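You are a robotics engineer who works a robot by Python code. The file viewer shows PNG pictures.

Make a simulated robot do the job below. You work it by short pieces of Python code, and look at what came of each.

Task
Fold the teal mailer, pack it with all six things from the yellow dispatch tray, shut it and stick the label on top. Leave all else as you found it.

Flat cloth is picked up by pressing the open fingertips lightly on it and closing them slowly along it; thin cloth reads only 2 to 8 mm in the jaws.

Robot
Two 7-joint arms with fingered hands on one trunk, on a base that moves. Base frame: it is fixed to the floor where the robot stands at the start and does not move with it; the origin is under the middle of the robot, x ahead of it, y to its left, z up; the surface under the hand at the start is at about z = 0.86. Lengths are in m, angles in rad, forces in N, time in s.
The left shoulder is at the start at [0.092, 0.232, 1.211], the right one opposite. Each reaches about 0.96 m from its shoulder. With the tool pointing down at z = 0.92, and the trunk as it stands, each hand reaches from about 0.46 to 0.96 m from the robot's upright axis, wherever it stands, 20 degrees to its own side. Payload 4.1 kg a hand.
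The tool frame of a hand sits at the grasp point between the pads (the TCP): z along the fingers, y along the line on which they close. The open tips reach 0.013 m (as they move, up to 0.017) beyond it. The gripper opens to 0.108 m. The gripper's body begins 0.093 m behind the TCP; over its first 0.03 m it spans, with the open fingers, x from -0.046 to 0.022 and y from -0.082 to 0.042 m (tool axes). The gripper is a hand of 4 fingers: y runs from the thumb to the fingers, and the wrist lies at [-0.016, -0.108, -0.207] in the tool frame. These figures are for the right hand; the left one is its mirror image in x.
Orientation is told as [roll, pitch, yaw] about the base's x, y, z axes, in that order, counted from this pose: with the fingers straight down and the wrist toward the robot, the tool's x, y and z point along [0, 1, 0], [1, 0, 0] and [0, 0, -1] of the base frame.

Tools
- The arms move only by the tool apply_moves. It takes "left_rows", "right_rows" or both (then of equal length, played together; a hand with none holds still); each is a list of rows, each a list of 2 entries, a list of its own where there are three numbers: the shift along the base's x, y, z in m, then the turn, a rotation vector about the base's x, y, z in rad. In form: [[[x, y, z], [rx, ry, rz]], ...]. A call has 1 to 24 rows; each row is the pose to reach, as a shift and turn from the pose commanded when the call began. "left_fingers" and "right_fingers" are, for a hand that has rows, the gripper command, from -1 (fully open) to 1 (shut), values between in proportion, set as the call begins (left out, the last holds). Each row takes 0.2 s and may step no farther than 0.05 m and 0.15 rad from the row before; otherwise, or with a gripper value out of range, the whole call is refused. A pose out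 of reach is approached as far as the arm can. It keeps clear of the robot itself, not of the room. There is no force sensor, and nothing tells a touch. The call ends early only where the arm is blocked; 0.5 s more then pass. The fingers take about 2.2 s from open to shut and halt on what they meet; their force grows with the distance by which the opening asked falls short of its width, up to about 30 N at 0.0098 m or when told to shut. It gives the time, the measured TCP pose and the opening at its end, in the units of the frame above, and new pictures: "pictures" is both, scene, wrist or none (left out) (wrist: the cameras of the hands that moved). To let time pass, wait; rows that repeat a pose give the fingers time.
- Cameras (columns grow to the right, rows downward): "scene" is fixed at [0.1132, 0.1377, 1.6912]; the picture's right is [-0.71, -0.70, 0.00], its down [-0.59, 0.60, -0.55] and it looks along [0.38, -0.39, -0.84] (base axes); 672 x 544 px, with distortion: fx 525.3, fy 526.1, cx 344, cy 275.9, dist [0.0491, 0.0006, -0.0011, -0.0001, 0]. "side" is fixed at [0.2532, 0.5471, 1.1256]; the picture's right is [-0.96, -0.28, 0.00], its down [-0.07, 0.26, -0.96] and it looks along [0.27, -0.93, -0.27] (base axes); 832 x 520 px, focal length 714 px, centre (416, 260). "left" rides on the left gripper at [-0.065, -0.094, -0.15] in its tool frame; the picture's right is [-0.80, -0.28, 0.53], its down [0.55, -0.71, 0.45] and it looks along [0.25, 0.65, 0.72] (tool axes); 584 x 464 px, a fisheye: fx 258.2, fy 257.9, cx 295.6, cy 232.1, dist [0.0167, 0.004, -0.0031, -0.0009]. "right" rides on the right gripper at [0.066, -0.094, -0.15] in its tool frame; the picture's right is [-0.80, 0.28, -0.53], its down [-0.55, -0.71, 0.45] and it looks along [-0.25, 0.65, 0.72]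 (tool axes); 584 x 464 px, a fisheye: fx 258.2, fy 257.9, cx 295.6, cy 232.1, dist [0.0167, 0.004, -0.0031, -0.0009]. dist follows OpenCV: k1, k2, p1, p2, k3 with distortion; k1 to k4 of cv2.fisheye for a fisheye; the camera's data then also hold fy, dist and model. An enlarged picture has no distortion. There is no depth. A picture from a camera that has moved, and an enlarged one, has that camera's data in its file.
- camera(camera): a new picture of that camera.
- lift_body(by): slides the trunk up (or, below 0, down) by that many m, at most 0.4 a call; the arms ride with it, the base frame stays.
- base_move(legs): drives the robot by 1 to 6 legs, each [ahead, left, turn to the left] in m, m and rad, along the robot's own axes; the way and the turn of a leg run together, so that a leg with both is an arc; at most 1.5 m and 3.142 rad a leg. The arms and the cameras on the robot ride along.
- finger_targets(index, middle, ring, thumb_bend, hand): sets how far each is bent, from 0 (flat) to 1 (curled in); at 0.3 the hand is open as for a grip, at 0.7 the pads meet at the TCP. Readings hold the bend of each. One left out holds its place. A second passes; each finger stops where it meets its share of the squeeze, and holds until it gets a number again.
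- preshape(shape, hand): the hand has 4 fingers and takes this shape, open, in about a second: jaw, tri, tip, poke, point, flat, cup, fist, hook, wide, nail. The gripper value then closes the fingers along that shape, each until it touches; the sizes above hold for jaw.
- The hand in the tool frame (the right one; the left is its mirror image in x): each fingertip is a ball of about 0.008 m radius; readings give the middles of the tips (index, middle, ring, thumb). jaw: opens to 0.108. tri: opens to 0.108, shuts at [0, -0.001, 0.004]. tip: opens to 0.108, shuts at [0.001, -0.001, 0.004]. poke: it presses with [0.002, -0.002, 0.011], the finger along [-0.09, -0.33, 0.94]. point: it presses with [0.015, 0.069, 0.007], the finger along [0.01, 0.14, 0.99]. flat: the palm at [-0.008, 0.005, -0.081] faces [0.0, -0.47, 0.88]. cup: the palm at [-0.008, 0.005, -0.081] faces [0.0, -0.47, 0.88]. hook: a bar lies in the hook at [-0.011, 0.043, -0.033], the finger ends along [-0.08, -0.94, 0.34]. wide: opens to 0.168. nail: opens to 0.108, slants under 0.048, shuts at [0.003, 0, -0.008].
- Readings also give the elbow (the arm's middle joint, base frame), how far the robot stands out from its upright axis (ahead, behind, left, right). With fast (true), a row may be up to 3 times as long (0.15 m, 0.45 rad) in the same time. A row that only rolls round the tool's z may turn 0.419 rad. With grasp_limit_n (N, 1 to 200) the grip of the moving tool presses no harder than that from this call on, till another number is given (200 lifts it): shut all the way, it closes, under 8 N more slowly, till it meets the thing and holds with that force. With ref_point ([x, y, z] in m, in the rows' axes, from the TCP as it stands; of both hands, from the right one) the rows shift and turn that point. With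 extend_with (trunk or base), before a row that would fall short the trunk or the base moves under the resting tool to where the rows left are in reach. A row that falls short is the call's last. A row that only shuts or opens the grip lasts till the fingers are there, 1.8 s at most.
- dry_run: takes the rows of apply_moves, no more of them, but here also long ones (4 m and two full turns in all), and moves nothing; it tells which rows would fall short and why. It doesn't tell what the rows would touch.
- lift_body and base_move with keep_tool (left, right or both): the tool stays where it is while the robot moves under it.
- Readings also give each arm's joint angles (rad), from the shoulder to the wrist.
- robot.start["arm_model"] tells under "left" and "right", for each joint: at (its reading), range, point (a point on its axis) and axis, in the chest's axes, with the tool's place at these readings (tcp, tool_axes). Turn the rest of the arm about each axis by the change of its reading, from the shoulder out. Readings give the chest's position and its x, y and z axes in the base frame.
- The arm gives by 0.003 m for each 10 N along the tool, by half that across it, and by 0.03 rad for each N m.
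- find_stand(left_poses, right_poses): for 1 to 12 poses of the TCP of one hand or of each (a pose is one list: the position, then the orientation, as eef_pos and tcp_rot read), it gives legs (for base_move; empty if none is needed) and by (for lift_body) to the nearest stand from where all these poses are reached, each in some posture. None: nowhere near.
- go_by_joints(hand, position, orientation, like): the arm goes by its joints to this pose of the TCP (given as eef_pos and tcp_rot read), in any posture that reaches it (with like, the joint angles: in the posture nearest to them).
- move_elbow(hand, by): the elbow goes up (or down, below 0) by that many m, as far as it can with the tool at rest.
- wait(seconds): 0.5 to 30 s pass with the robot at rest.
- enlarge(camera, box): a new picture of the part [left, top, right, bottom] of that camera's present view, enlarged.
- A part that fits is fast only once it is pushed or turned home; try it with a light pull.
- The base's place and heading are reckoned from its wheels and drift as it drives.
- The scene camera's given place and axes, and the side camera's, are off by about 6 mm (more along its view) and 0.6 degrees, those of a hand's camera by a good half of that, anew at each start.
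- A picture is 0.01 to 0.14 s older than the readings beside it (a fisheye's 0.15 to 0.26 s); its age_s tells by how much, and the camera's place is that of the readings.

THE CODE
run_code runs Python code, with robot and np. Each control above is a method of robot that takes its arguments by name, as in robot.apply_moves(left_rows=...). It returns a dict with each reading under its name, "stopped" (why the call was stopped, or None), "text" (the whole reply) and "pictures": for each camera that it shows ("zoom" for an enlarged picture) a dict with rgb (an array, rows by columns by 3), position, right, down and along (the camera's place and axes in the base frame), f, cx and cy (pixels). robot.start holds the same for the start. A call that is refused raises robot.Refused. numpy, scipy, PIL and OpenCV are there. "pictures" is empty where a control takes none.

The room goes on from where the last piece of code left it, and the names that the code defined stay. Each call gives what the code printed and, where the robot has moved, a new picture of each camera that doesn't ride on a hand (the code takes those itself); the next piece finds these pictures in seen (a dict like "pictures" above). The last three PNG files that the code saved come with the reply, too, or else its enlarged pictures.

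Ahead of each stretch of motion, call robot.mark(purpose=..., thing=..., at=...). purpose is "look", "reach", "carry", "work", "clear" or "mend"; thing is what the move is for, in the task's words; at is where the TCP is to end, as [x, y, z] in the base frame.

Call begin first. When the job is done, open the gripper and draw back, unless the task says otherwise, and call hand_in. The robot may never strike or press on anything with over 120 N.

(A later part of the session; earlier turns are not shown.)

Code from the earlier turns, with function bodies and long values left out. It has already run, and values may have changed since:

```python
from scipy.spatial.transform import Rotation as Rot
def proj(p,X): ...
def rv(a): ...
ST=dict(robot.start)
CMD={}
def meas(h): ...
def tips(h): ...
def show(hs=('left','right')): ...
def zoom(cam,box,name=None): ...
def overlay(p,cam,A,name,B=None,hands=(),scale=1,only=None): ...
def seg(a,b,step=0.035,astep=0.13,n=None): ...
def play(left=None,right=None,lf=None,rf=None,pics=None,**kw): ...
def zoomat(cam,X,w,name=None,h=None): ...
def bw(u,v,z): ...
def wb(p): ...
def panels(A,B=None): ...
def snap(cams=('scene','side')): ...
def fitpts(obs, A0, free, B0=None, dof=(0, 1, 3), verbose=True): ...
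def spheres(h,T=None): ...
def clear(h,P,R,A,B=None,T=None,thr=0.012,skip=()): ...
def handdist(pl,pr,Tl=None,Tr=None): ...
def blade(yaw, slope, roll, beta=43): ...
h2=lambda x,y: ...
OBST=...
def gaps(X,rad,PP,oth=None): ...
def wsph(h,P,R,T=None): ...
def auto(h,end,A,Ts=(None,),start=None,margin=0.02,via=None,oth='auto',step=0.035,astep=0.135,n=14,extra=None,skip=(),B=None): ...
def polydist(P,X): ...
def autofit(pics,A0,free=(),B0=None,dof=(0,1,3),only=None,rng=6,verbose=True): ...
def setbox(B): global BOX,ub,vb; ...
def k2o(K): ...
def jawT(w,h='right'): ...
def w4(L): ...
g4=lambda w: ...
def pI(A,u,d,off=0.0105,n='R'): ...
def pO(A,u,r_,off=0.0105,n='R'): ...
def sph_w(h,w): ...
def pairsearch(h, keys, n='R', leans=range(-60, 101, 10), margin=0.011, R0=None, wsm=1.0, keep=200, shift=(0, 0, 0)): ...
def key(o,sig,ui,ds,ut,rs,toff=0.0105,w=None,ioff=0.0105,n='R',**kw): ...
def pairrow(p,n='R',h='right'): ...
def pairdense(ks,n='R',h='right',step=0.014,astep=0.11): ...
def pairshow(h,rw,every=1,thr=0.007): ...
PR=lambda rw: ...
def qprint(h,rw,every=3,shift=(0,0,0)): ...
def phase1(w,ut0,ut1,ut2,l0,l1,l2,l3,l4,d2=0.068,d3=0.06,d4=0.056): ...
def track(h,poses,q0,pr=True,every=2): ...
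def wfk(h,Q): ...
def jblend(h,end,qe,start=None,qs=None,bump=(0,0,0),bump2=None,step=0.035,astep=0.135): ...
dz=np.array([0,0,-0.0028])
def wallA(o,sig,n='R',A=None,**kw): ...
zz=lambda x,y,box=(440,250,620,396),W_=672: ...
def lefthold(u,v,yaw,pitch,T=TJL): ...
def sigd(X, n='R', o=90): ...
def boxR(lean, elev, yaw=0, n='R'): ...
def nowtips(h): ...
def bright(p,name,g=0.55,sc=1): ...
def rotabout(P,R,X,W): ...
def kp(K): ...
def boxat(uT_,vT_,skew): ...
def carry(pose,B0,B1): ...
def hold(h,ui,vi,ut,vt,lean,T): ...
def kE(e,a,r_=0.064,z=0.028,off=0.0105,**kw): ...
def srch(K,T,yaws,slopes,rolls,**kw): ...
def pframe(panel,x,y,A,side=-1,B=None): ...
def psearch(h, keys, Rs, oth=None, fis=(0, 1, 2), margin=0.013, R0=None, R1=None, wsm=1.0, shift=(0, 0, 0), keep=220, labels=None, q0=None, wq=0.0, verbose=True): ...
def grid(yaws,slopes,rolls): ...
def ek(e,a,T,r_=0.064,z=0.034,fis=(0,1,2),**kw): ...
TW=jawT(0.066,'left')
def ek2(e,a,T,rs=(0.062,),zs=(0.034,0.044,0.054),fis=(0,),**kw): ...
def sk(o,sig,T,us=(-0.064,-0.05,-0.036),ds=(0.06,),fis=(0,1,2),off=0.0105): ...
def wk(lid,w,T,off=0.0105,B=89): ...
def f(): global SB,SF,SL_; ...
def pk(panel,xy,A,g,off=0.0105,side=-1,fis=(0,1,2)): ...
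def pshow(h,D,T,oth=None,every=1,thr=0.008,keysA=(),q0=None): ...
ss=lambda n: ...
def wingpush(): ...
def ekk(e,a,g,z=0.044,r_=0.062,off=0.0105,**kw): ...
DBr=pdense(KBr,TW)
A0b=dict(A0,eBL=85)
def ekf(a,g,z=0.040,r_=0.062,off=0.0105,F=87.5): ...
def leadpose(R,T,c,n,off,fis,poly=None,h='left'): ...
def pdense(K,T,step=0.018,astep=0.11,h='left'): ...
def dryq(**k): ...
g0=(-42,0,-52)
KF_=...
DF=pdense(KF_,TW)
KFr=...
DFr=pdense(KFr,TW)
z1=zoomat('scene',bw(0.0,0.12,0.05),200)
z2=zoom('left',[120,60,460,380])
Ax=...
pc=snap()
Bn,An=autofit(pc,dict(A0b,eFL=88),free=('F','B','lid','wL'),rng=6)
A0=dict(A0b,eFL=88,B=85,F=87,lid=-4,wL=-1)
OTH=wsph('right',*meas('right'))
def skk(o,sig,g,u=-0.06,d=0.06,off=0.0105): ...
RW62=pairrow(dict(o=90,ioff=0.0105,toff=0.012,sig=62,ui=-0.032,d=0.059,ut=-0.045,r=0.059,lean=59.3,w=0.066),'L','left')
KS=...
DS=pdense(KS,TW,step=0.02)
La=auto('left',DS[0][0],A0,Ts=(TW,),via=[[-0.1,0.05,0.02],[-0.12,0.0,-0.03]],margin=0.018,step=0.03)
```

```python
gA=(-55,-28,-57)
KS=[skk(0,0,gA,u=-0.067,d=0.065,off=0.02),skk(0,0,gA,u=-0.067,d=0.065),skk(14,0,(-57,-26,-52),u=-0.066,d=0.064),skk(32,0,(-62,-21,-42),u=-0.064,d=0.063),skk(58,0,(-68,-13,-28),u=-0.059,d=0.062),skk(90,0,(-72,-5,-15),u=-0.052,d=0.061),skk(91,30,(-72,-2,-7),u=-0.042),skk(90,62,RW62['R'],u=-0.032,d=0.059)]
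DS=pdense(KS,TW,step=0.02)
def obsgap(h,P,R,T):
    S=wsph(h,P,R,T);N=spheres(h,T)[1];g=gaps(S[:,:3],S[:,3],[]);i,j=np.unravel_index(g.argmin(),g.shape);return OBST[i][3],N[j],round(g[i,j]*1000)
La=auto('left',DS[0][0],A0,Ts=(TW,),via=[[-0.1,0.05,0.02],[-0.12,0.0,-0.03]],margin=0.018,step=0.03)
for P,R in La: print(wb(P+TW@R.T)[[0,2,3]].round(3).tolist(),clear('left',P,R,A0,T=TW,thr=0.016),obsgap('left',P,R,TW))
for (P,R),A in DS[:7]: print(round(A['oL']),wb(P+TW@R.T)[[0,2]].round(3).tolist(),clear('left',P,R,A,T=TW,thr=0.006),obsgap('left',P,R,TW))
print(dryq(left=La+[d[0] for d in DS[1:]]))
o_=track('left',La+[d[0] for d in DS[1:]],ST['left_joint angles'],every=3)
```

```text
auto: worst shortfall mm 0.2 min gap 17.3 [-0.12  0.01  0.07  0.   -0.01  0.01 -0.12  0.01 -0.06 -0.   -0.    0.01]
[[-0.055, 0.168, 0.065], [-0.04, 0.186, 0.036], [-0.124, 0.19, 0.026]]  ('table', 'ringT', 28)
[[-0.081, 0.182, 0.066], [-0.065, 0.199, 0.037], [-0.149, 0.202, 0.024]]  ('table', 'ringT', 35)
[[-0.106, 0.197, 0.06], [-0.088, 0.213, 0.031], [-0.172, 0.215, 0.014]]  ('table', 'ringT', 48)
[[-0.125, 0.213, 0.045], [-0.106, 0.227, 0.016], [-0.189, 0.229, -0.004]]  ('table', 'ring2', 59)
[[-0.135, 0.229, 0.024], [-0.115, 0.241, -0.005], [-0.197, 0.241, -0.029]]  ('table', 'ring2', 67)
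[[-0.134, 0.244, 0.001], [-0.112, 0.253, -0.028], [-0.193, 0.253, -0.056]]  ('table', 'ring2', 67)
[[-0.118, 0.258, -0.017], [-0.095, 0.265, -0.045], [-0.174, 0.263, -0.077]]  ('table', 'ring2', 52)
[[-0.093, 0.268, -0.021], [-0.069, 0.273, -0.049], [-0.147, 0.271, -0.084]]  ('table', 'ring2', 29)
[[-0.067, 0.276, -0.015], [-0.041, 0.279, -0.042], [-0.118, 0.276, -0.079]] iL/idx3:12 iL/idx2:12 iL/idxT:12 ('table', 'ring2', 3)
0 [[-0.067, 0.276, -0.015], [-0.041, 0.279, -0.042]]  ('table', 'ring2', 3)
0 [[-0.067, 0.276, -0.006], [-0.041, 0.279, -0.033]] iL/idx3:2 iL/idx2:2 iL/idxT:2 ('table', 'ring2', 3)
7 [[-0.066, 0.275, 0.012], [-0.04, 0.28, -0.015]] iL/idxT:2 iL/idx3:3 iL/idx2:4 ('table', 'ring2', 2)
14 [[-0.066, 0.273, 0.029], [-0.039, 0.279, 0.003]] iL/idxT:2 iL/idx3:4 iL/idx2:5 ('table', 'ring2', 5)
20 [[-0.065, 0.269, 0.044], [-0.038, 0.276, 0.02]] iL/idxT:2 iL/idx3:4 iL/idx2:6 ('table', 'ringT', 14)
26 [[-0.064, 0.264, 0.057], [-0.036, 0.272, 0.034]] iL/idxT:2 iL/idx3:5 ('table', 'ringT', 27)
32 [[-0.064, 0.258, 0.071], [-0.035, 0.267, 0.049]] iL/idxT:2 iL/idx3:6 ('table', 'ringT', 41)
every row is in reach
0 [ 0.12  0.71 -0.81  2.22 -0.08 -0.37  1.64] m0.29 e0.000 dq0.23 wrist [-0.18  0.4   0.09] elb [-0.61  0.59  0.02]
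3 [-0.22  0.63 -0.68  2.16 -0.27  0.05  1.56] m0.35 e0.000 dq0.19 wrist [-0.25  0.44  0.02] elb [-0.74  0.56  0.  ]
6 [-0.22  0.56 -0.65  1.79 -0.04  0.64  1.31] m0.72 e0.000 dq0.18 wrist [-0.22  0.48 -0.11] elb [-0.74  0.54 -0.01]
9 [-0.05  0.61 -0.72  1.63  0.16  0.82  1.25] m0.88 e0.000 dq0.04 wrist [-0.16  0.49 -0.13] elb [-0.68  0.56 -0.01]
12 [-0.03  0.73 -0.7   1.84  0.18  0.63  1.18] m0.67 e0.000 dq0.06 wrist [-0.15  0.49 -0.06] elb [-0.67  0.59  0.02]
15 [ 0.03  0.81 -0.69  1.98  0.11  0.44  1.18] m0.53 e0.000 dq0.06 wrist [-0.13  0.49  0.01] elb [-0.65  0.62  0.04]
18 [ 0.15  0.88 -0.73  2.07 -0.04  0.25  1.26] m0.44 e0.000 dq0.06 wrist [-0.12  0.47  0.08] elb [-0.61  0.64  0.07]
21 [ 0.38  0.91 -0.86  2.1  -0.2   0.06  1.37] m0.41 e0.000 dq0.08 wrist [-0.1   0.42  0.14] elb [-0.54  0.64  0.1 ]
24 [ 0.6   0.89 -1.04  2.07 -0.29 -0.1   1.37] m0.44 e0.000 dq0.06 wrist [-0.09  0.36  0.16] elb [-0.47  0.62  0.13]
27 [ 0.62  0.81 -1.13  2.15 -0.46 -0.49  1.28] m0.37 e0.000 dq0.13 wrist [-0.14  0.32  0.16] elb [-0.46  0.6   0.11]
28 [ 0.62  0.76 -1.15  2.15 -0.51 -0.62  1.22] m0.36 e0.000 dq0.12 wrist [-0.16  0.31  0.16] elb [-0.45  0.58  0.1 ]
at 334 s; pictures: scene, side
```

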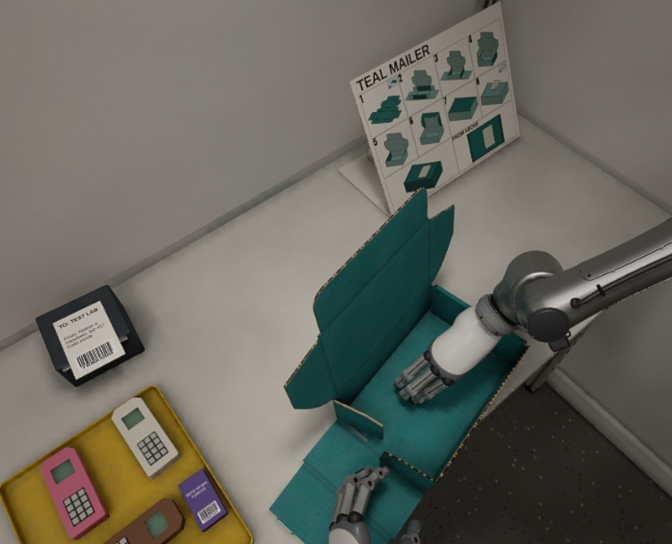

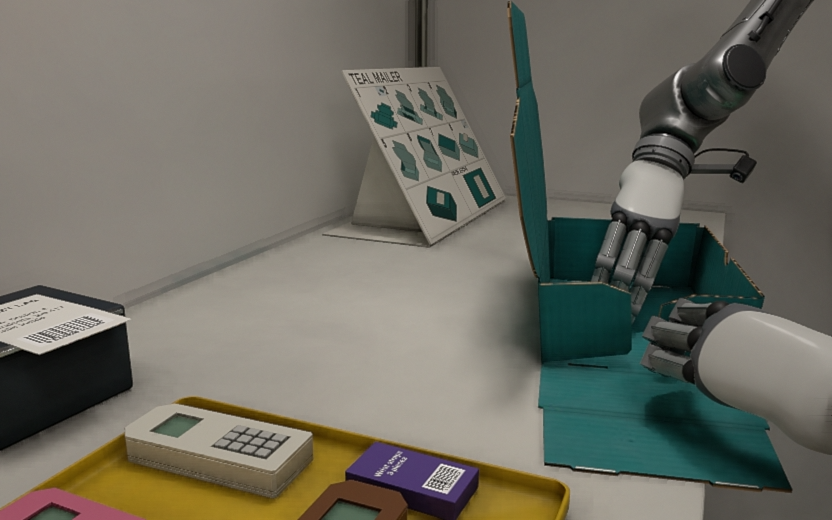

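```python
res=[]
for y in range(-90,-29,6):
    for s in range(-36,1,6):
        for ro in range(-90,-29,10):
            (P,R),A=pdense([skk(0,0,(y,s,ro),u=-0.066,d=0.064)],TW)[0]
            X=wb(P+TW@R.T);og=obsgap('left',P,R,TW)[2];S=wsph('left',P,R,TW);N=spheres('left',TW)[1]
            d_=polydist(panels(A)['iL'],S[:,:3])-S[:,3]
            res.append((og,y,s,ro,round(X[0,2],3),N[d_.argmin()],round(np.degrees(Rot.from_matrix(R@blade(-62,-15,-42).T).magnitude()))))
good=[r_ for r_ in res if r_[0]>=11 and r_[4]>-0.013]
for r_ in sorted(good,key=lambda a:a[-1])[:14]: print(r_)
```

```text
(11, -48, -12, -60, np.float64(-0.01), 'idx2', 20)
(12, -42, -18, -50, np.float64(-0.01), 'idx2', 20)
(14, -42, -12, -50, np.float64(-0.012), 'idx2', 20)
(11, -42, -18, -40, np.float64(-0.012), 'idx2', 21)
(13, -48, -6, -60, np.float64(-0.012), 'idx2', 23)
(12, -42, -18, -60, np.float64(-0.008), 'idx2', 23)
(14, -42, -12, -60, np.float64(-0.01), 'idx2', 24)
(14, -36, -18, -50, np.float64(-0.011), 'idx2', 25)
(16, -42, -6, -60, np.float64(-0.012), 'idx2', 26)
(11, -36, -24, -50, np.float64(-0.009), 'idx2', 26)
(16, -36, -12, -50, np.float64(-0.012), 'idx2', 26)
(15, -36, -18, -60, np.float64(-0.009), 'idx2', 27)
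(14, -36, -18, -40, np.float64(-0.012), 'idx2', 27)
(12, -48, -12, -70, np.float64(-0.008), 'idx2', 28)
at 334 s; pictures: none, as the robot has not moved
```

```python
gA=(-43,-13,-55)
KS=[skk(0,0,gA,u=-0.066,d=0.064,off=0.02),skk(0,0,gA,u=-0.066,d=0.064),skk(16,0,(-46,-13,-52),u=-0.066,d=0.064),skk(34,0,(-54,-12,-43),u=-0.063,d=0.063),skk(60,0,(-64,-9,-29),u=-0.058,d=0.062),skk(90,0,(-71,-5,-15),u=-0.052,d=0.061),skk(91,30,(-72,-2,-7),u=-0.042),skk(90,62,RW62['R'],u=-0.032,d=0.059)]
DS=pdense(KS,TW,step=0.02)
La=auto('left',DS[0][0],A0,Ts=(TW,),via=[[-0.1,0.05,0.02],[-0.12,0.0,-0.03]],margin=0.018,step=0.03)
for P,R in La: print(wb(P+TW@R.T)[[0,2,3]].round(3).tolist(),clear('left',P,R,A0,T=TW,thr=0.016),obsgap('left',P,R,TW))
for i,((P,R),A) in enumerate(DS): print(i,round(A['oL']),round(A['sL']),wb(P+TW@R.T)[[0]].round(3).tolist(),clear('left',P,R,A,T=TW,thr=0.006),obsgap('left',P,R,TW))
t_=dryq(left=La+[d[0] for d in DS[1:]]);print(t_)
i60=[i for i,d in enumerate(DS) if d[1]['oL']>=59.9][0]
if 'every row' in t_ and min(obsgap('left',P,R,TW)[2] for (P,R),A in DS)>=9:
    robot.mark(purpose='reach',thing='left side panel of the teal mailer',at=[float(a) for a in DS[0][0][0]])
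    r=play(left=La)
    robot.mark(purpose='work',thing='left side wall of the teal mailer',at=[float(a) for a in DS[i60][0][0]])
    r=play(left=[d[0] for d in DS[1:i60+1]])
    show()
    z1=zoomat('scene',bw(0.0,0.14,0.05),220);bright(z1,'z1.png')
    z2=zoom('right',[150,20,450,320]);bright(z2,'z2.png')
```

```text
auto: worst shortfall mm 0.2 min gap 17.4 [-0.14  0.04  0.07 -0.   -0.    0.   -0.08  0.04 -0.07 -0.01 -0.    0.  ]
[[-0.053, 0.17, 0.062], [-0.038, 0.19, 0.034], [-0.123, 0.192, 0.026]]  ('table', 'ringT', 26)
[[-0.076, 0.187, 0.064], [-0.061, 0.206, 0.036], [-0.146, 0.208, 0.026]]  ('table', 'ringT', 32)
[[-0.098, 0.206, 0.06], [-0.083, 0.224, 0.032], [-0.167, 0.224, 0.02]]  ('table', 'ringT', 46)
[[-0.117, 0.225, 0.05], [-0.101, 0.243, 0.021], [-0.185, 0.241, 0.007]]  ('table', 'ring2', 60)
[[-0.127, 0.243, 0.031], [-0.111, 0.26, 0.002], [-0.194, 0.257, -0.014]]  ('table', 'ring2', 68)
[[-0.126, 0.258, 0.008], [-0.109, 0.275, -0.021], [-0.192, 0.269, -0.04]]  ('table', 'ring2', 69)
[[-0.115, 0.269, -0.014], [-0.097, 0.285, -0.043], [-0.179, 0.276, -0.065]]  ('table', 'ring2', 60)
[[-0.092, 0.275, -0.027], [-0.073, 0.29, -0.055], [-0.154, 0.278, -0.08]]  ('table', 'ring2', 39)
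[[-0.066, 0.275, -0.02], [-0.046, 0.289, -0.049], [-0.126, 0.276, -0.076]] iL/idx3:11 iL/idx2:11 ('table', 'ring2', 13)
0 0 0 [[-0.066, 0.275, -0.02]]  ('table', 'ring2', 13)
1 0 0 [[-0.066, 0.275, -0.011]] iL/idx3:2 iL/idx2:2 ('table', 'ring2', 13)
2 8 0 [[-0.066, 0.275, 0.012]] iL/idx3:2 iL/idx2:2 iL/idxT:5 ('table', 'ring2', 12)
3 16 0 [[-0.066, 0.272, 0.034]] iL/idx3:2 iL/idx2:2 iL/idxT:2 ('table', 'ringT', 13)
4 22 0 [[-0.065, 0.268, 0.048]] iL/idxT:2 iL/idx3:3 iL/idx2:4 ('table', 'ringT', 20)
5 28 0 [[-0.064, 0.262, 0.062]] iL/idxT:2 iL/idx3:4 iL/idx2:5 ('table', 'ringT', 32)
6 34 0 [[-0.063, 0.255, 0.075]] iL/idxT:2 iL/idx3:4 iL/idx2:6 ('table', 'ringT', 45)
7 40 0 [[-0.061, 0.246, 0.089]] iL/idxT:2 iL/idx3:5 ('table', 'ringT', 60)
8 47 0 [[-0.06, 0.236, 0.101]] iL/idxT:2 ('table', 'thT', 73)
9 54 0 [[-0.059, 0.224, 0.111]] iL/idxT:2 ('table', 'thT', 73)
10 60 0 [[-0.058, 0.211, 0.121]] iL/idxT:2 ('table', 'thT', 73)
11 68 0 [[-0.056, 0.196, 0.13]] iL/idxT:2 ('table', 'thT', 74)
12 75 0 [[-0.055, 0.179, 0.137]] iL/idxT:2 ('table', 'thT', 75)
13 82 0 [[-0.053, 0.161, 0.142]] iL/idxT:2 ('table', 'thT', 76)
14 90 0 [[-0.052, 0.143, 0.144]] iL/idxT:2 ('table', 'thT', 75)
15 90 15 [[-0.047, 0.126, 0.144]] iL/idxT:2 ('table', 'thT', 74)
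16 91 30 [[-0.042, 0.109, 0.14]] iL/idxT:2 ('table', 'thT', 71)
17 91 38 [[-0.039, 0.102, 0.136]] iL/idxT:3 ('table', 'thT', 68)
18 90 46 [[-0.037, 0.096, 0.132]] iL/idxT:2 ('table', 'thT', 65)
19 90 54 [[-0.034, 0.09, 0.126]] iL/idxT:2 ('table', 'thT', 61)
20 90 62 [[-0.032, 0.085, 0.12]] eFL/thT:4 oL/thT:4 iL/idxT:2 ('table', 'thT', 56)
every row is in reach
left pos [0.1402, 0.044, 0.9493] rot [-45.4 -47.9 -27.6] open 0.0653 jaw [0.45, 0.46, 0.46, 0.46] q [0.112, 0.838, -0.649, 2.084, -0.471, 0.164, 1.688] elbow [-0.1735, 0.5022, 0.919]
   err mm [0.7 0.1 0.1] deg [-0.2 -0.2  0.1]
right pos [0.2381, -0.2136, 0.874] rot [-15.1  -2.9  85.4] open 0.1023 jaw [0.33, 0.3, 0.3, 0.34] q [1.689, 1.047, -2.025, 1.916, 2.29, -0.229, -1.143] elbow [-0.0188, -0.4792, 1.3026]
   err mm [1.6 0.6 8.1] deg [ 0.1 -0.3  0.1]
at 338 s; pictures: scene, side, z1.png, z2.png
```

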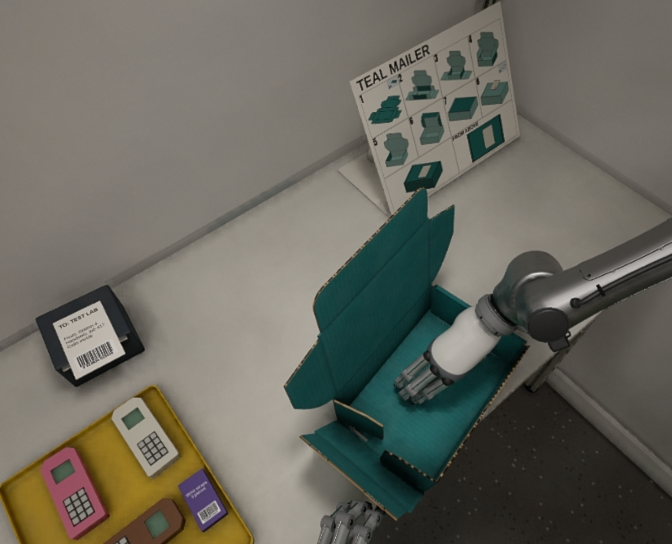

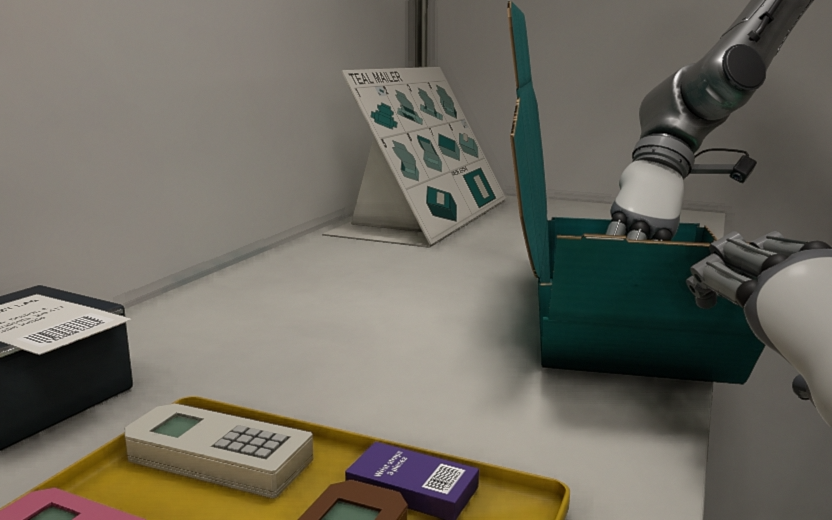

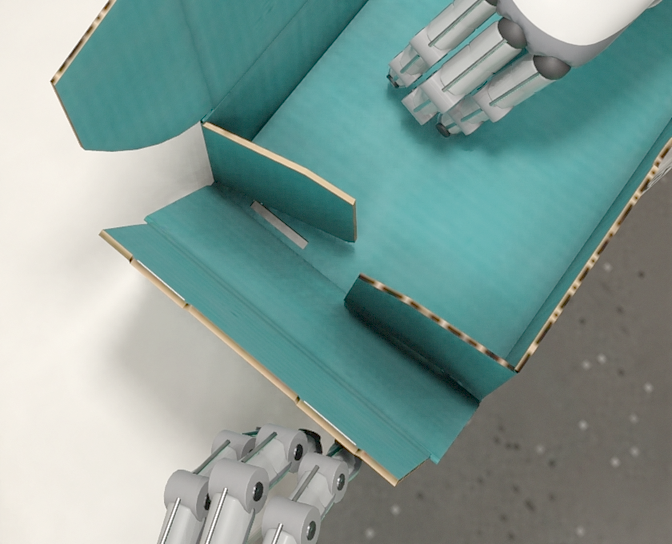

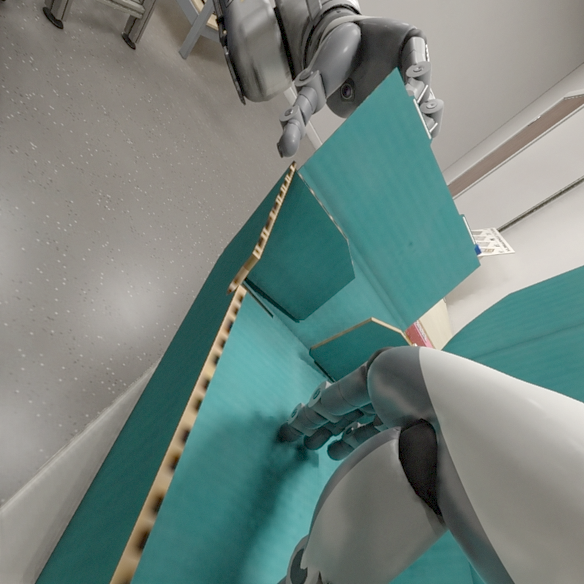

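```python
pc=snap();Bn,An=autofit(pc,dict(A0,oL=55,sL=10),free=('F','B','oL','sL'),rng=8)
robot.mark(purpose='work',thing='left side wall of the teal mailer',at=[float(a) for a in DS[-1][0][0]])
r=play(left=[d[0] for d in DS[i60+1:]])
show();print(wb(tips('left')).round(3))
pc=snap();Bn,An=autofit(pc,dict(A0,oL=90,sL=62),free=('F','B','lid','oL','sL'),rng=8)
z1=zoomat('scene',bw(0.0,0.12,0.07),200);bright(z1,'z1.png')
z2=zoom('right',[150,20,450,320]);bright(z2,'z2.png')
z3=zoom('left',[150,80,450,380]);bright(z3,'z3.png')
```

```text
[ 0.2316 -0.1817  0.8648  4.4662] T [-0.1234  0.0015] 12.1 {'F': 88.1, 'B': 85.0, 'lid': -4.0, 'wL': -1.0, 'eBL': 104.2, 'eBR': 90.0, 'eFR': 90.0, 'oR': 90.0, 'sR': 90.0, 'iR': 90.0, 'eFL': 88.0, 'oL': 52.6, 'sL': 17.3} n [283, 225] med 0.65
left pos [0.1836, -0.0659, 0.956] rot [ 13.9 -47.  -61.5] open 0.0674 jaw [0.44, 0.46, 0.46, 0.46] q [0.808, 0.859, -1.372, 2.138, -0.696, -0.686, 1.56] elbow [0.0241, 0.4474, 1.0283]
   err mm [-0.2  1.5  1.3] deg [-0.2 -0.1 -0. ]
right pos [0.2382, -0.2142, 0.874] rot [-15.1  -2.9  85.3] open 0.1013 jaw [0.33, 0.3, 0.3, 0.34] q [1.695, 1.042, -2.035, 1.918, 2.288, -0.22, -1.138] elbow [-0.015, -0.4825, 1.3022]
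   err mm [ 1.7 -0.   8.1] deg [ 0.  -0.4 -0. ]
[[-0.03   0.086  0.122]
 [-0.017  0.098  0.124]
 [-0.004  0.11   0.131]
 [-0.045  0.146  0.064]]
[ 0.2314 -0.1809  0.8648  4.4703] T [-0.1237  0.0023] 12.1 {'F': 88.2, 'B': 84.6, 'lid': -3.4, 'wL': -1.0, 'eBL': 104.2, 'eBR': 90.0, 'eFR': 90.0, 'oR': 90.0, 'sR': 90.0, 'iR': 90.0, 'eFL': 88.0, 'oL': 91.5, 'sL': 54.1} n [241, 239] med 0.64
at 342 s; pictures: scene, side, z1.png, z2.png, z3.png
```

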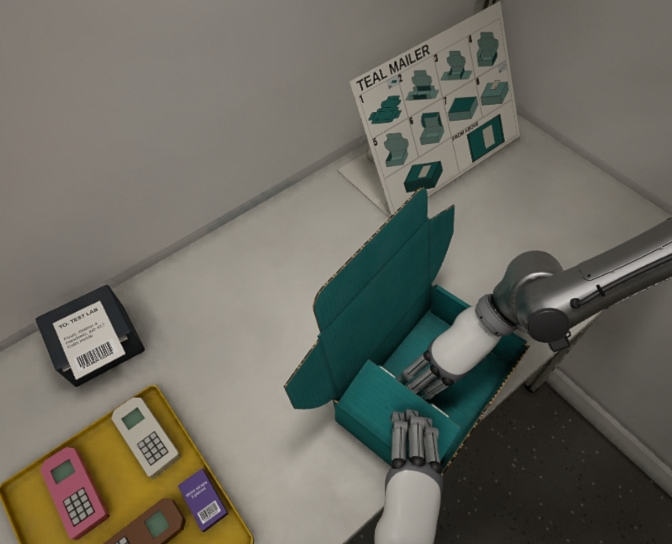

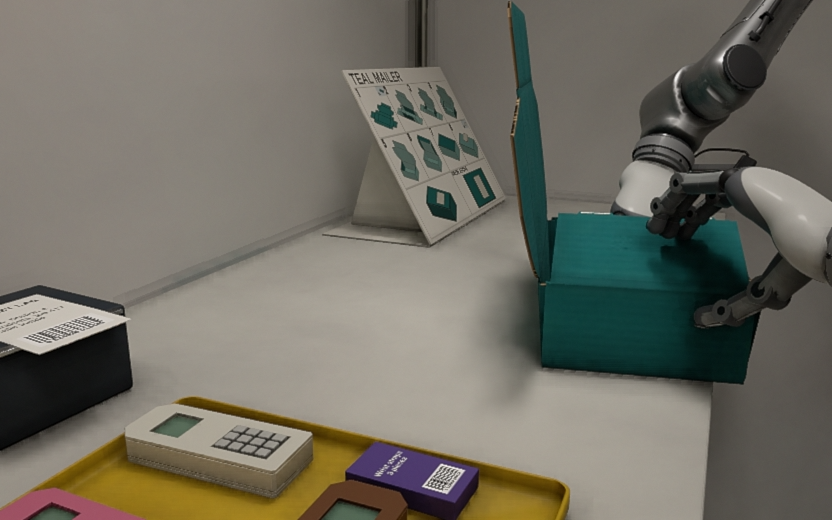

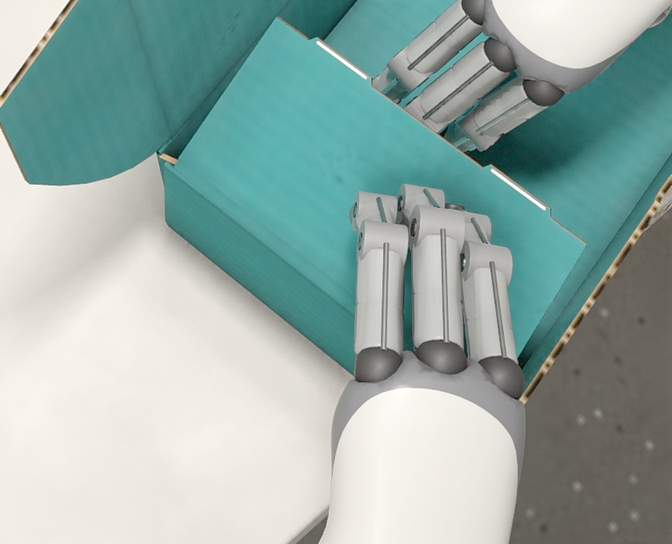

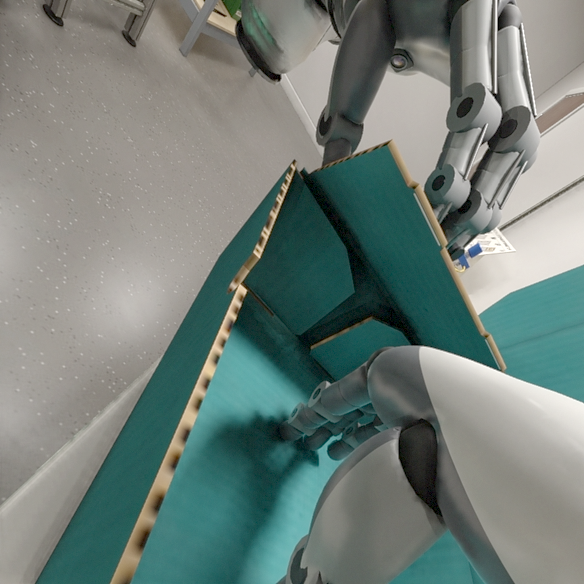

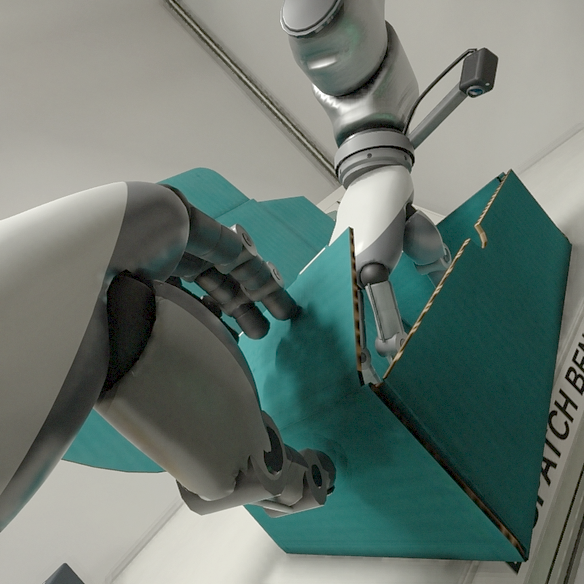

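```python
setbox(Bn);A0=dict(A0,eBL=95)
for s_ in(80,95,110,125,140): print(s_,clear('right',*meas('right'),wallA(90,s_,'L',A0),thr=0.02,skip=('base','iR','oR','sR','eBR','eFR')))
base=dict(o=89.5,ioff=0.0095,toff=0.011)
ka=[dict(base,sig=62,ui=-0.032,d=0.059,ut=-0.045,r=0.059,lean=59.3,w=0.066),dict(sig=84,d=0.061,r=0.055,lean=63,ui=-0.033,ut=-0.044),dict(sig=102,d=0.061,r=0.05,lean=66,ui=-0.034,ut=-0.042)]
RWa=pairdense(ka,'L','left');pairshow('left',RWa)
PPa=[(r_['P']+dz,r_['R']) for r_ in RWa[1:]];print(np.round((RWa[0]['P']+dz-CMD['left'][0])*1000,1))
Rc=PPa[-1][1];Rf=boxR(70,4,0,'L');w_=Rot.from_matrix(Rf@Rc.T).as_rotvec();print(np.degrees(np.linalg.norm(w_)))
plan=[(0.056,0.26,0.040,0.0465),(0.046,0.52,0.040,0.0470),(0.036,0.76,0.038,0.0465),(0.027,0.93,0.036,0.0465),(0.020,1.0,0.034,0.0455),(0.010,1.0,0.032,0.044)]
PPb=[]
for w,t,zt,vt in plan:
    R=rv(w_*t)@Rc;T=jawT(w,'left');P=bw(-0.041+0.006*t,vt+0.1,zt)-R@T[3];PPb.append((P,R));X=P+T@R.T
    print(w,wb(X[0]).round(3),[sigd(x,'L') for x in X[:3]],clear('left',P-dz,R,wallA(90,min(180,sigd(X[0],'L')[0]),'L',A0),T=T,thr=0.004),handdist((P,R),meas('right'),T))
print(dryq(left=PPa+PPb))
```

```text
80 table/idxT:2
95 iL/mid2:17 iL/mid1:17 iL/ring2:19 table/idxT:2
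110 iL/mid2:18 iL/mid1:19 table/idxT:2
125 table/idxT:2
140 table/idxT:2
0 o90 s62 i [-0.032  0.086  0.12 ] t [-0.045  0.144  0.062] r0.058 w0.066 mis0.2 e0.000 m0.38 eFL/thT:4 oL/thT:3 iL/idxT:1 
1 o90 s69 i [-0.032  0.081  0.114] t [-0.044  0.144  0.062] r0.058 w0.066 mis-0.1 e0.000 m0.35 eFL/thT:4 oL/thT:3 iL/idxT:1 
2 o90 s77 i [-0.032  0.077  0.107] t [-0.044  0.144  0.06 ] r0.056 w0.066 mis-0.1 e0.000 m0.32 eFL/thT:4 oL/thT:3 iL/idxT:1 
3 o90 s84 i [-0.033  0.074  0.1  ] t [-0.044  0.144  0.058] r0.054 w0.066 mis-0.1 e0.000 m0.31 eFL/thT:4 oL/thT:3 iL/idxT:1 
4 o90 s93 i [-0.033  0.072  0.09 ] t [-0.043  0.144  0.051] r0.047 w0.066 mis0.0 e0.000 m0.32 eFL/thT:4 oL/thT:3 iL/idxT:1 iL/midT:6 
5 o90 s102 i [-0.034  0.072  0.08 ] t [-0.042  0.144  0.041] r0.037 w0.066 mis-0.0 e0.000 m0.34 eFL/thT:4 oL/thT:3 iL/idxT:1 iL/midT:5 
[ 0.4  1.7 -3.5]
31.9544695851382
0.056 [-0.037  0.079  0.066] [(116, np.float64(0.051)), (112, np.float64(0.045)), (104, np.float64(0.037))] iL/idxT:2 ('midT', 'mid1', np.float64(0.048))
0.046 [-0.041  0.086  0.054] [(132, np.float64(0.049)), (129, np.float64(0.043)), (122, np.float64(0.035))] iL/idxT:1 iL/midT:3 ('mid2', 'mid1', np.float64(0.05))
0.036 [-0.043  0.094  0.043] [(147, np.float64(0.05)), (145, np.float64(0.044)), (139, np.float64(0.036))] iL/idxT:0 iL/midT:1 ('ring2', 'mid1', np.float64(0.051))
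0.027 [-0.044  0.103  0.036] [(160, np.float64(0.05)), (158, np.float64(0.044)), (154, np.float64(0.035))] iL/idxT:-1 iL/midT:1 iL/ringT:3 ('ring2', 'mid1', np.float64(0.055))
0.02 [-0.044  0.109  0.032] [(168, np.float64(0.051)), (167, np.float64(0.045)), (164, np.float64(0.036))] iL/idxT:-1 iL/midT:0 iL/ringT:2 ('ring2', 'mid1', np.float64(0.058))
0.01 [-0.043  0.117  0.03 ] [(178, np.float64(0.05)), (178, np.float64(0.044)), (179, np.float64(0.034))] eFL/thT:4 oL/thT:3 iL/ringT:-1 iL/midT:-1 iL/idxT:0 ('ring2', 'mid1', np.float64(0.066))
every row is in reach
at 342 s; pictures: scene, side
```

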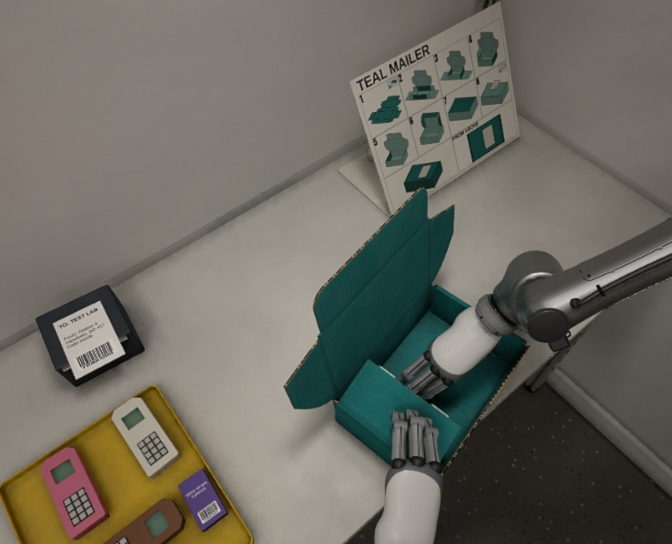

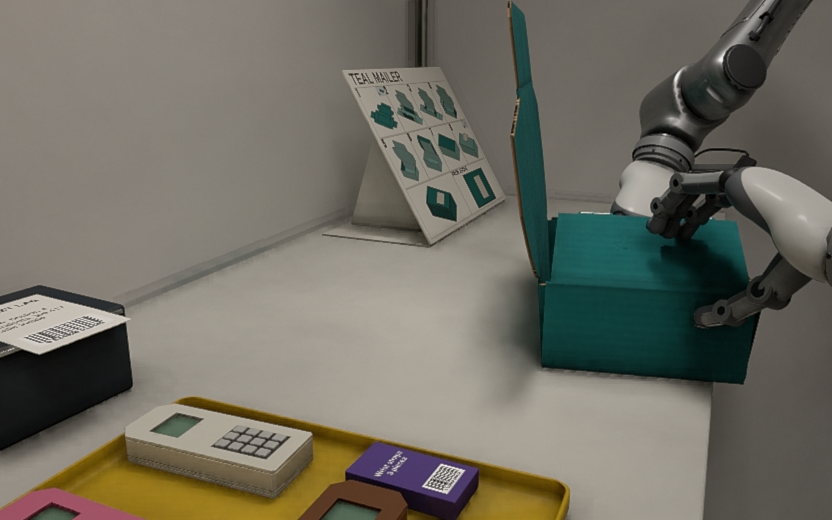

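```python
robot.mark(purpose='work',thing='inner left wall of the teal mailer',at=[float(a) for a in PPb[2][0]])
r=play(left=PPa)
show(('left',));ez=(meas('left')[0]-CMD['left'][0])[2];print(wb(tips('left')).round(3))
if ez<0.0045:
    r=play(left=PPb[:3],lf=g4(0.036),grasp_limit_n=200)
    show(('left',));print(wb(tips('left')).round(3))
z1=zoomat('scene',bw(0.0,0.12,0.07),200);bright(z1,'z1.png')
z2=zoom('right',[220,80,440,300]);bright(z2,'z2.png')
z3=zoom('left',[150,80,450,380]);bright(z3,'z3.png')
```

```text
left pos [0.1867, -0.0737, 0.9231] rot [ 16.3 -32.5 -69.9] open 0.0648 jaw [0.45, 0.46, 0.46, 0.46] q [1.031, 0.883, -1.55, 2.138, -0.367, -0.637, 1.372] elbow [0.0623, 0.4327, 1.0868]
   err mm [0.8 0.1 1.2] deg [-0.1 -0.3 -0.1]
[[-0.033  0.072  0.08 ]
 [-0.017  0.079  0.084]
 [-0.002  0.088  0.092]
 [-0.041  0.144  0.039]]
left pos [0.187, -0.0659, 0.9067] rot [ 20.1 -11.2 -82.3] open 0.0522 jaw [0.48, 0.5, 0.52, 0.53] q [1.48, 0.867, -1.902, 2.15, 0.065, -0.546, 1.155] elbow [0.1084, 0.381, 1.2192]
   err mm [ 2.5 -2.7  1.3] deg [-0.3 -0.3 -0.2]
[[-0.04   0.081  0.048]
 [-0.023  0.085  0.053]
 [-0.007  0.089  0.062]
 [-0.034  0.145  0.041]]
at 346 s; pictures: scene, side, z1.png, z2.png, z3.png
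```

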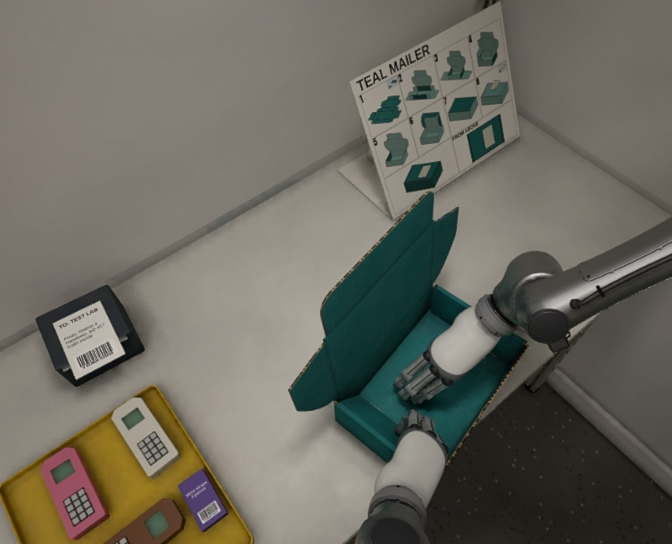

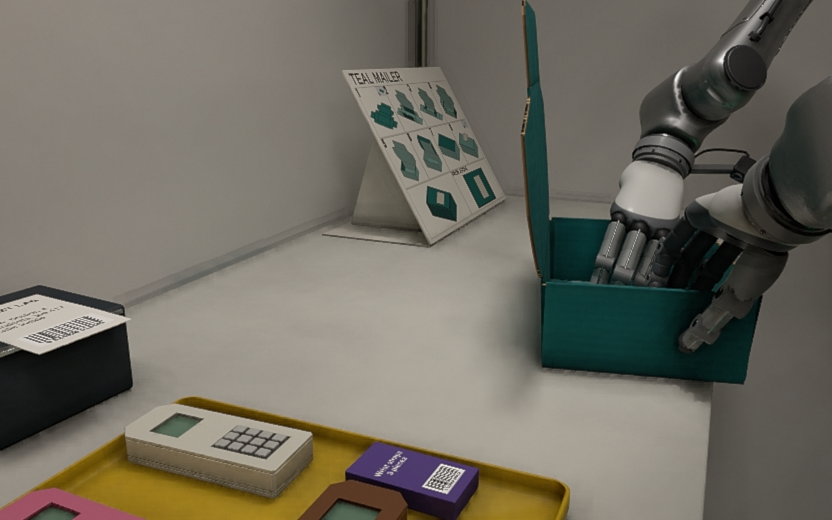

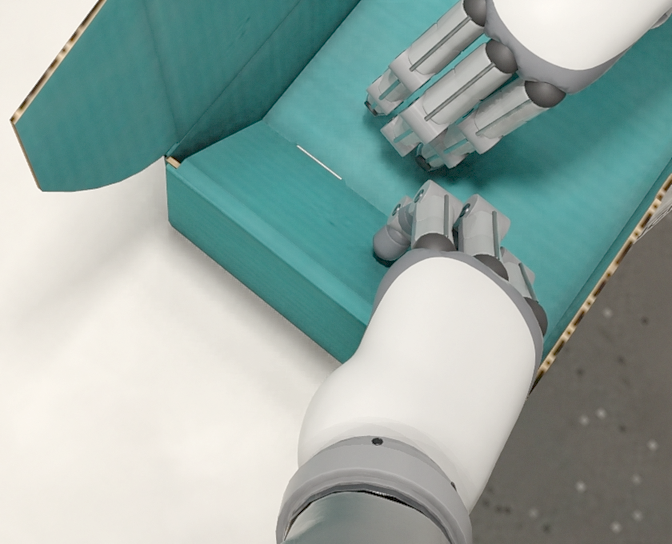

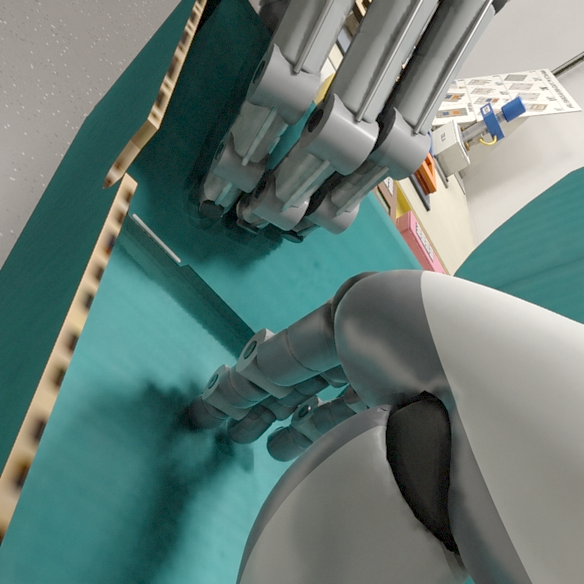

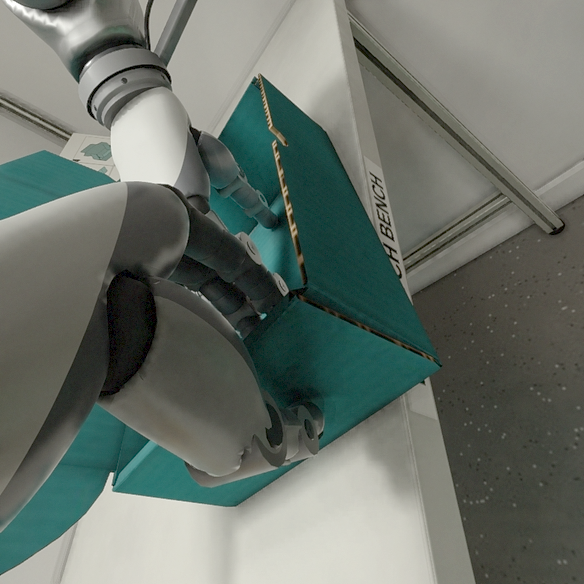

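```python
robot.mark(purpose='work',thing='inner left wall of the teal mailer',at=[float(a) for a in PPb[5][0]])
r=play(left=[PPb[3],PPb[4],seg(PPb[4],PPb[5],n=2)[0],PPb[5]]+[PPb[5]]*3,lf=1,grasp_limit_n=200)
show(('left',));print(wb(tips('left')).round(4));print(wb(nowtips('left')).round(4))
def tabzoom(name,u=-0.0446,v=0.127,w=50,cam='right'):
    p=snap((cam,))[cam];c=proj(p,bw(u,v,0.003))[0];z=zoom(cam,[c[0]-w/2,c[1]-w/2,c[0]+w/2,c[1]+w/2]);bright(z,name,g=0.45);return z
z2=tabzoom('z2.png',w=70)
z1=zoomat('scene',bw(0.04,0.12,0.03),110);bright(z1,'z1.png')
```

```text
left pos [0.1872, -0.057, 0.9006] rot [ 20.2  -4.5 -85.9] open 0.0267 jaw [0.59, 0.6, 0.62, 0.63] q [1.609, 0.836, -2.012, 2.14, 0.19, -0.492, 1.08] elbow [0.1167, 0.3586, 1.2567]
   err mm [ 1.7 -3.3  4.6] deg [-0.5 -0.2 -0.3]
[[-0.0415  0.1028  0.0358]
 [-0.024   0.1061  0.0435]
 [-0.0092  0.1082  0.052 ]
 [-0.0355  0.1377  0.0397]]
[[-0.0422  0.1065  0.031 ]
 [-0.0249  0.1092  0.038 ]
 [-0.0097  0.111   0.047 ]
 [-0.0365  0.1412  0.035 ]]
at 350 s; pictures: scene, side, z2.png, z1.png
```

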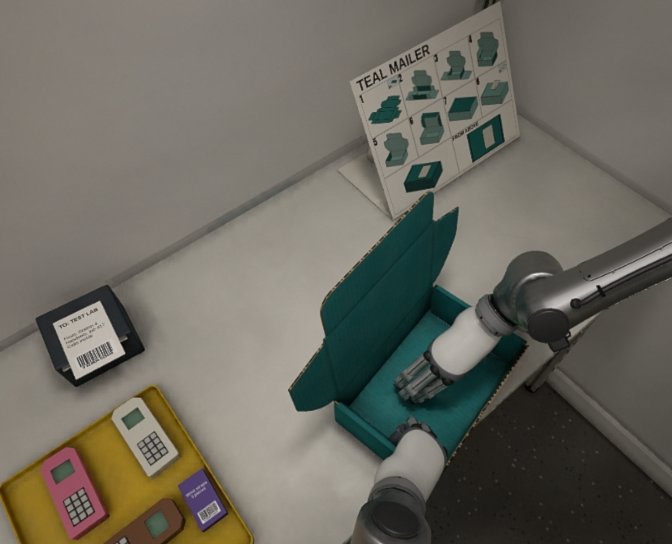

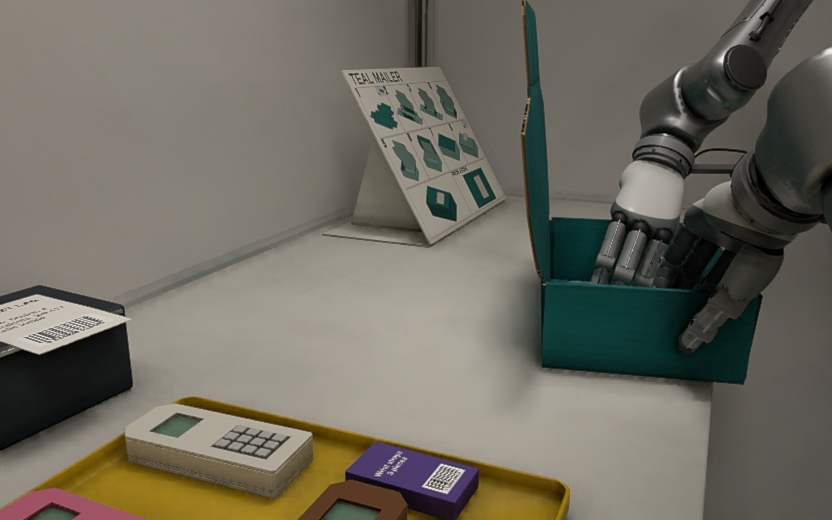

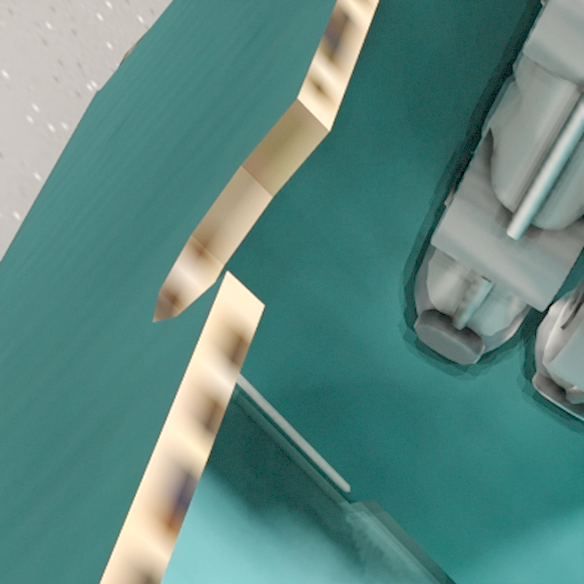

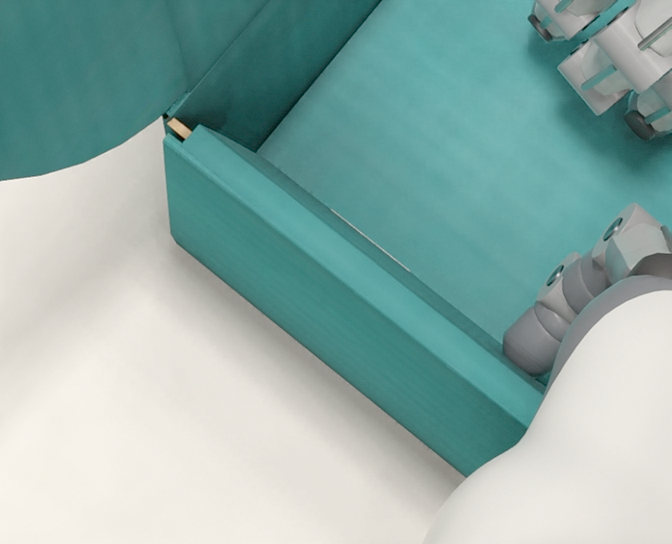

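```python
Pl,Rl=CMD['left']
robot.mark(purpose='work',thing='inner left wall of the teal mailer',at=[float(a) for a in Pl+[0,0,0.006]])
r=play(left=[(Pl+[0,0,0.003],Rl)]+[(Pl+[0,0,0.006],Rl)]*3)
show();print(wb(tips('left')).round(4));print(wb(nowtips('left')).round(4))
z2=tabzoom('z2.png',w=70)
z1=zoomat('scene',bw(0.04,0.12,0.03),110);bright(z1,'z1.png')
```

```text
left pos [0.186, -0.0568, 0.9019] rot [ 20.1  -4.1 -85.9] open 0.024 jaw [0.6, 0.61, 0.63, 0.64] q [1.62, 0.84, -2.018, 2.145, 0.201, -0.492, 1.077] elbow [0.113, 0.3571, 1.2619]
   err mm [ 0.5 -3.1 -0.1] deg [-0.1 -0.1 -0.4]
right pos [0.2381, -0.2142, 0.8736] rot [-15.1  -2.1  85. ] open 0.1024 jaw [0.31, 0.3, 0.3, 0.35] q [1.728, 1.033, -2.07, 1.927, 2.285, -0.204, -1.119] elbow [-0.0128, -0.4765, 1.3085]
   err mm [ 1.6 -0.   7.7] deg [-0.7 -0.2 -0.3]
[[-0.0433  0.1049  0.0368]
 [-0.0252  0.1063  0.0446]
 [-0.0109  0.1094  0.0528]
 [-0.0363  0.1367  0.0399]]
[[-0.0421  0.1075  0.037 ]
 [-0.0249  0.1092  0.044 ]
 [-0.0107  0.1121  0.053 ]
 [-0.0356  0.1401  0.04  ]]
at 351 s; pictures: scene, side, z2.png, z1.png
```

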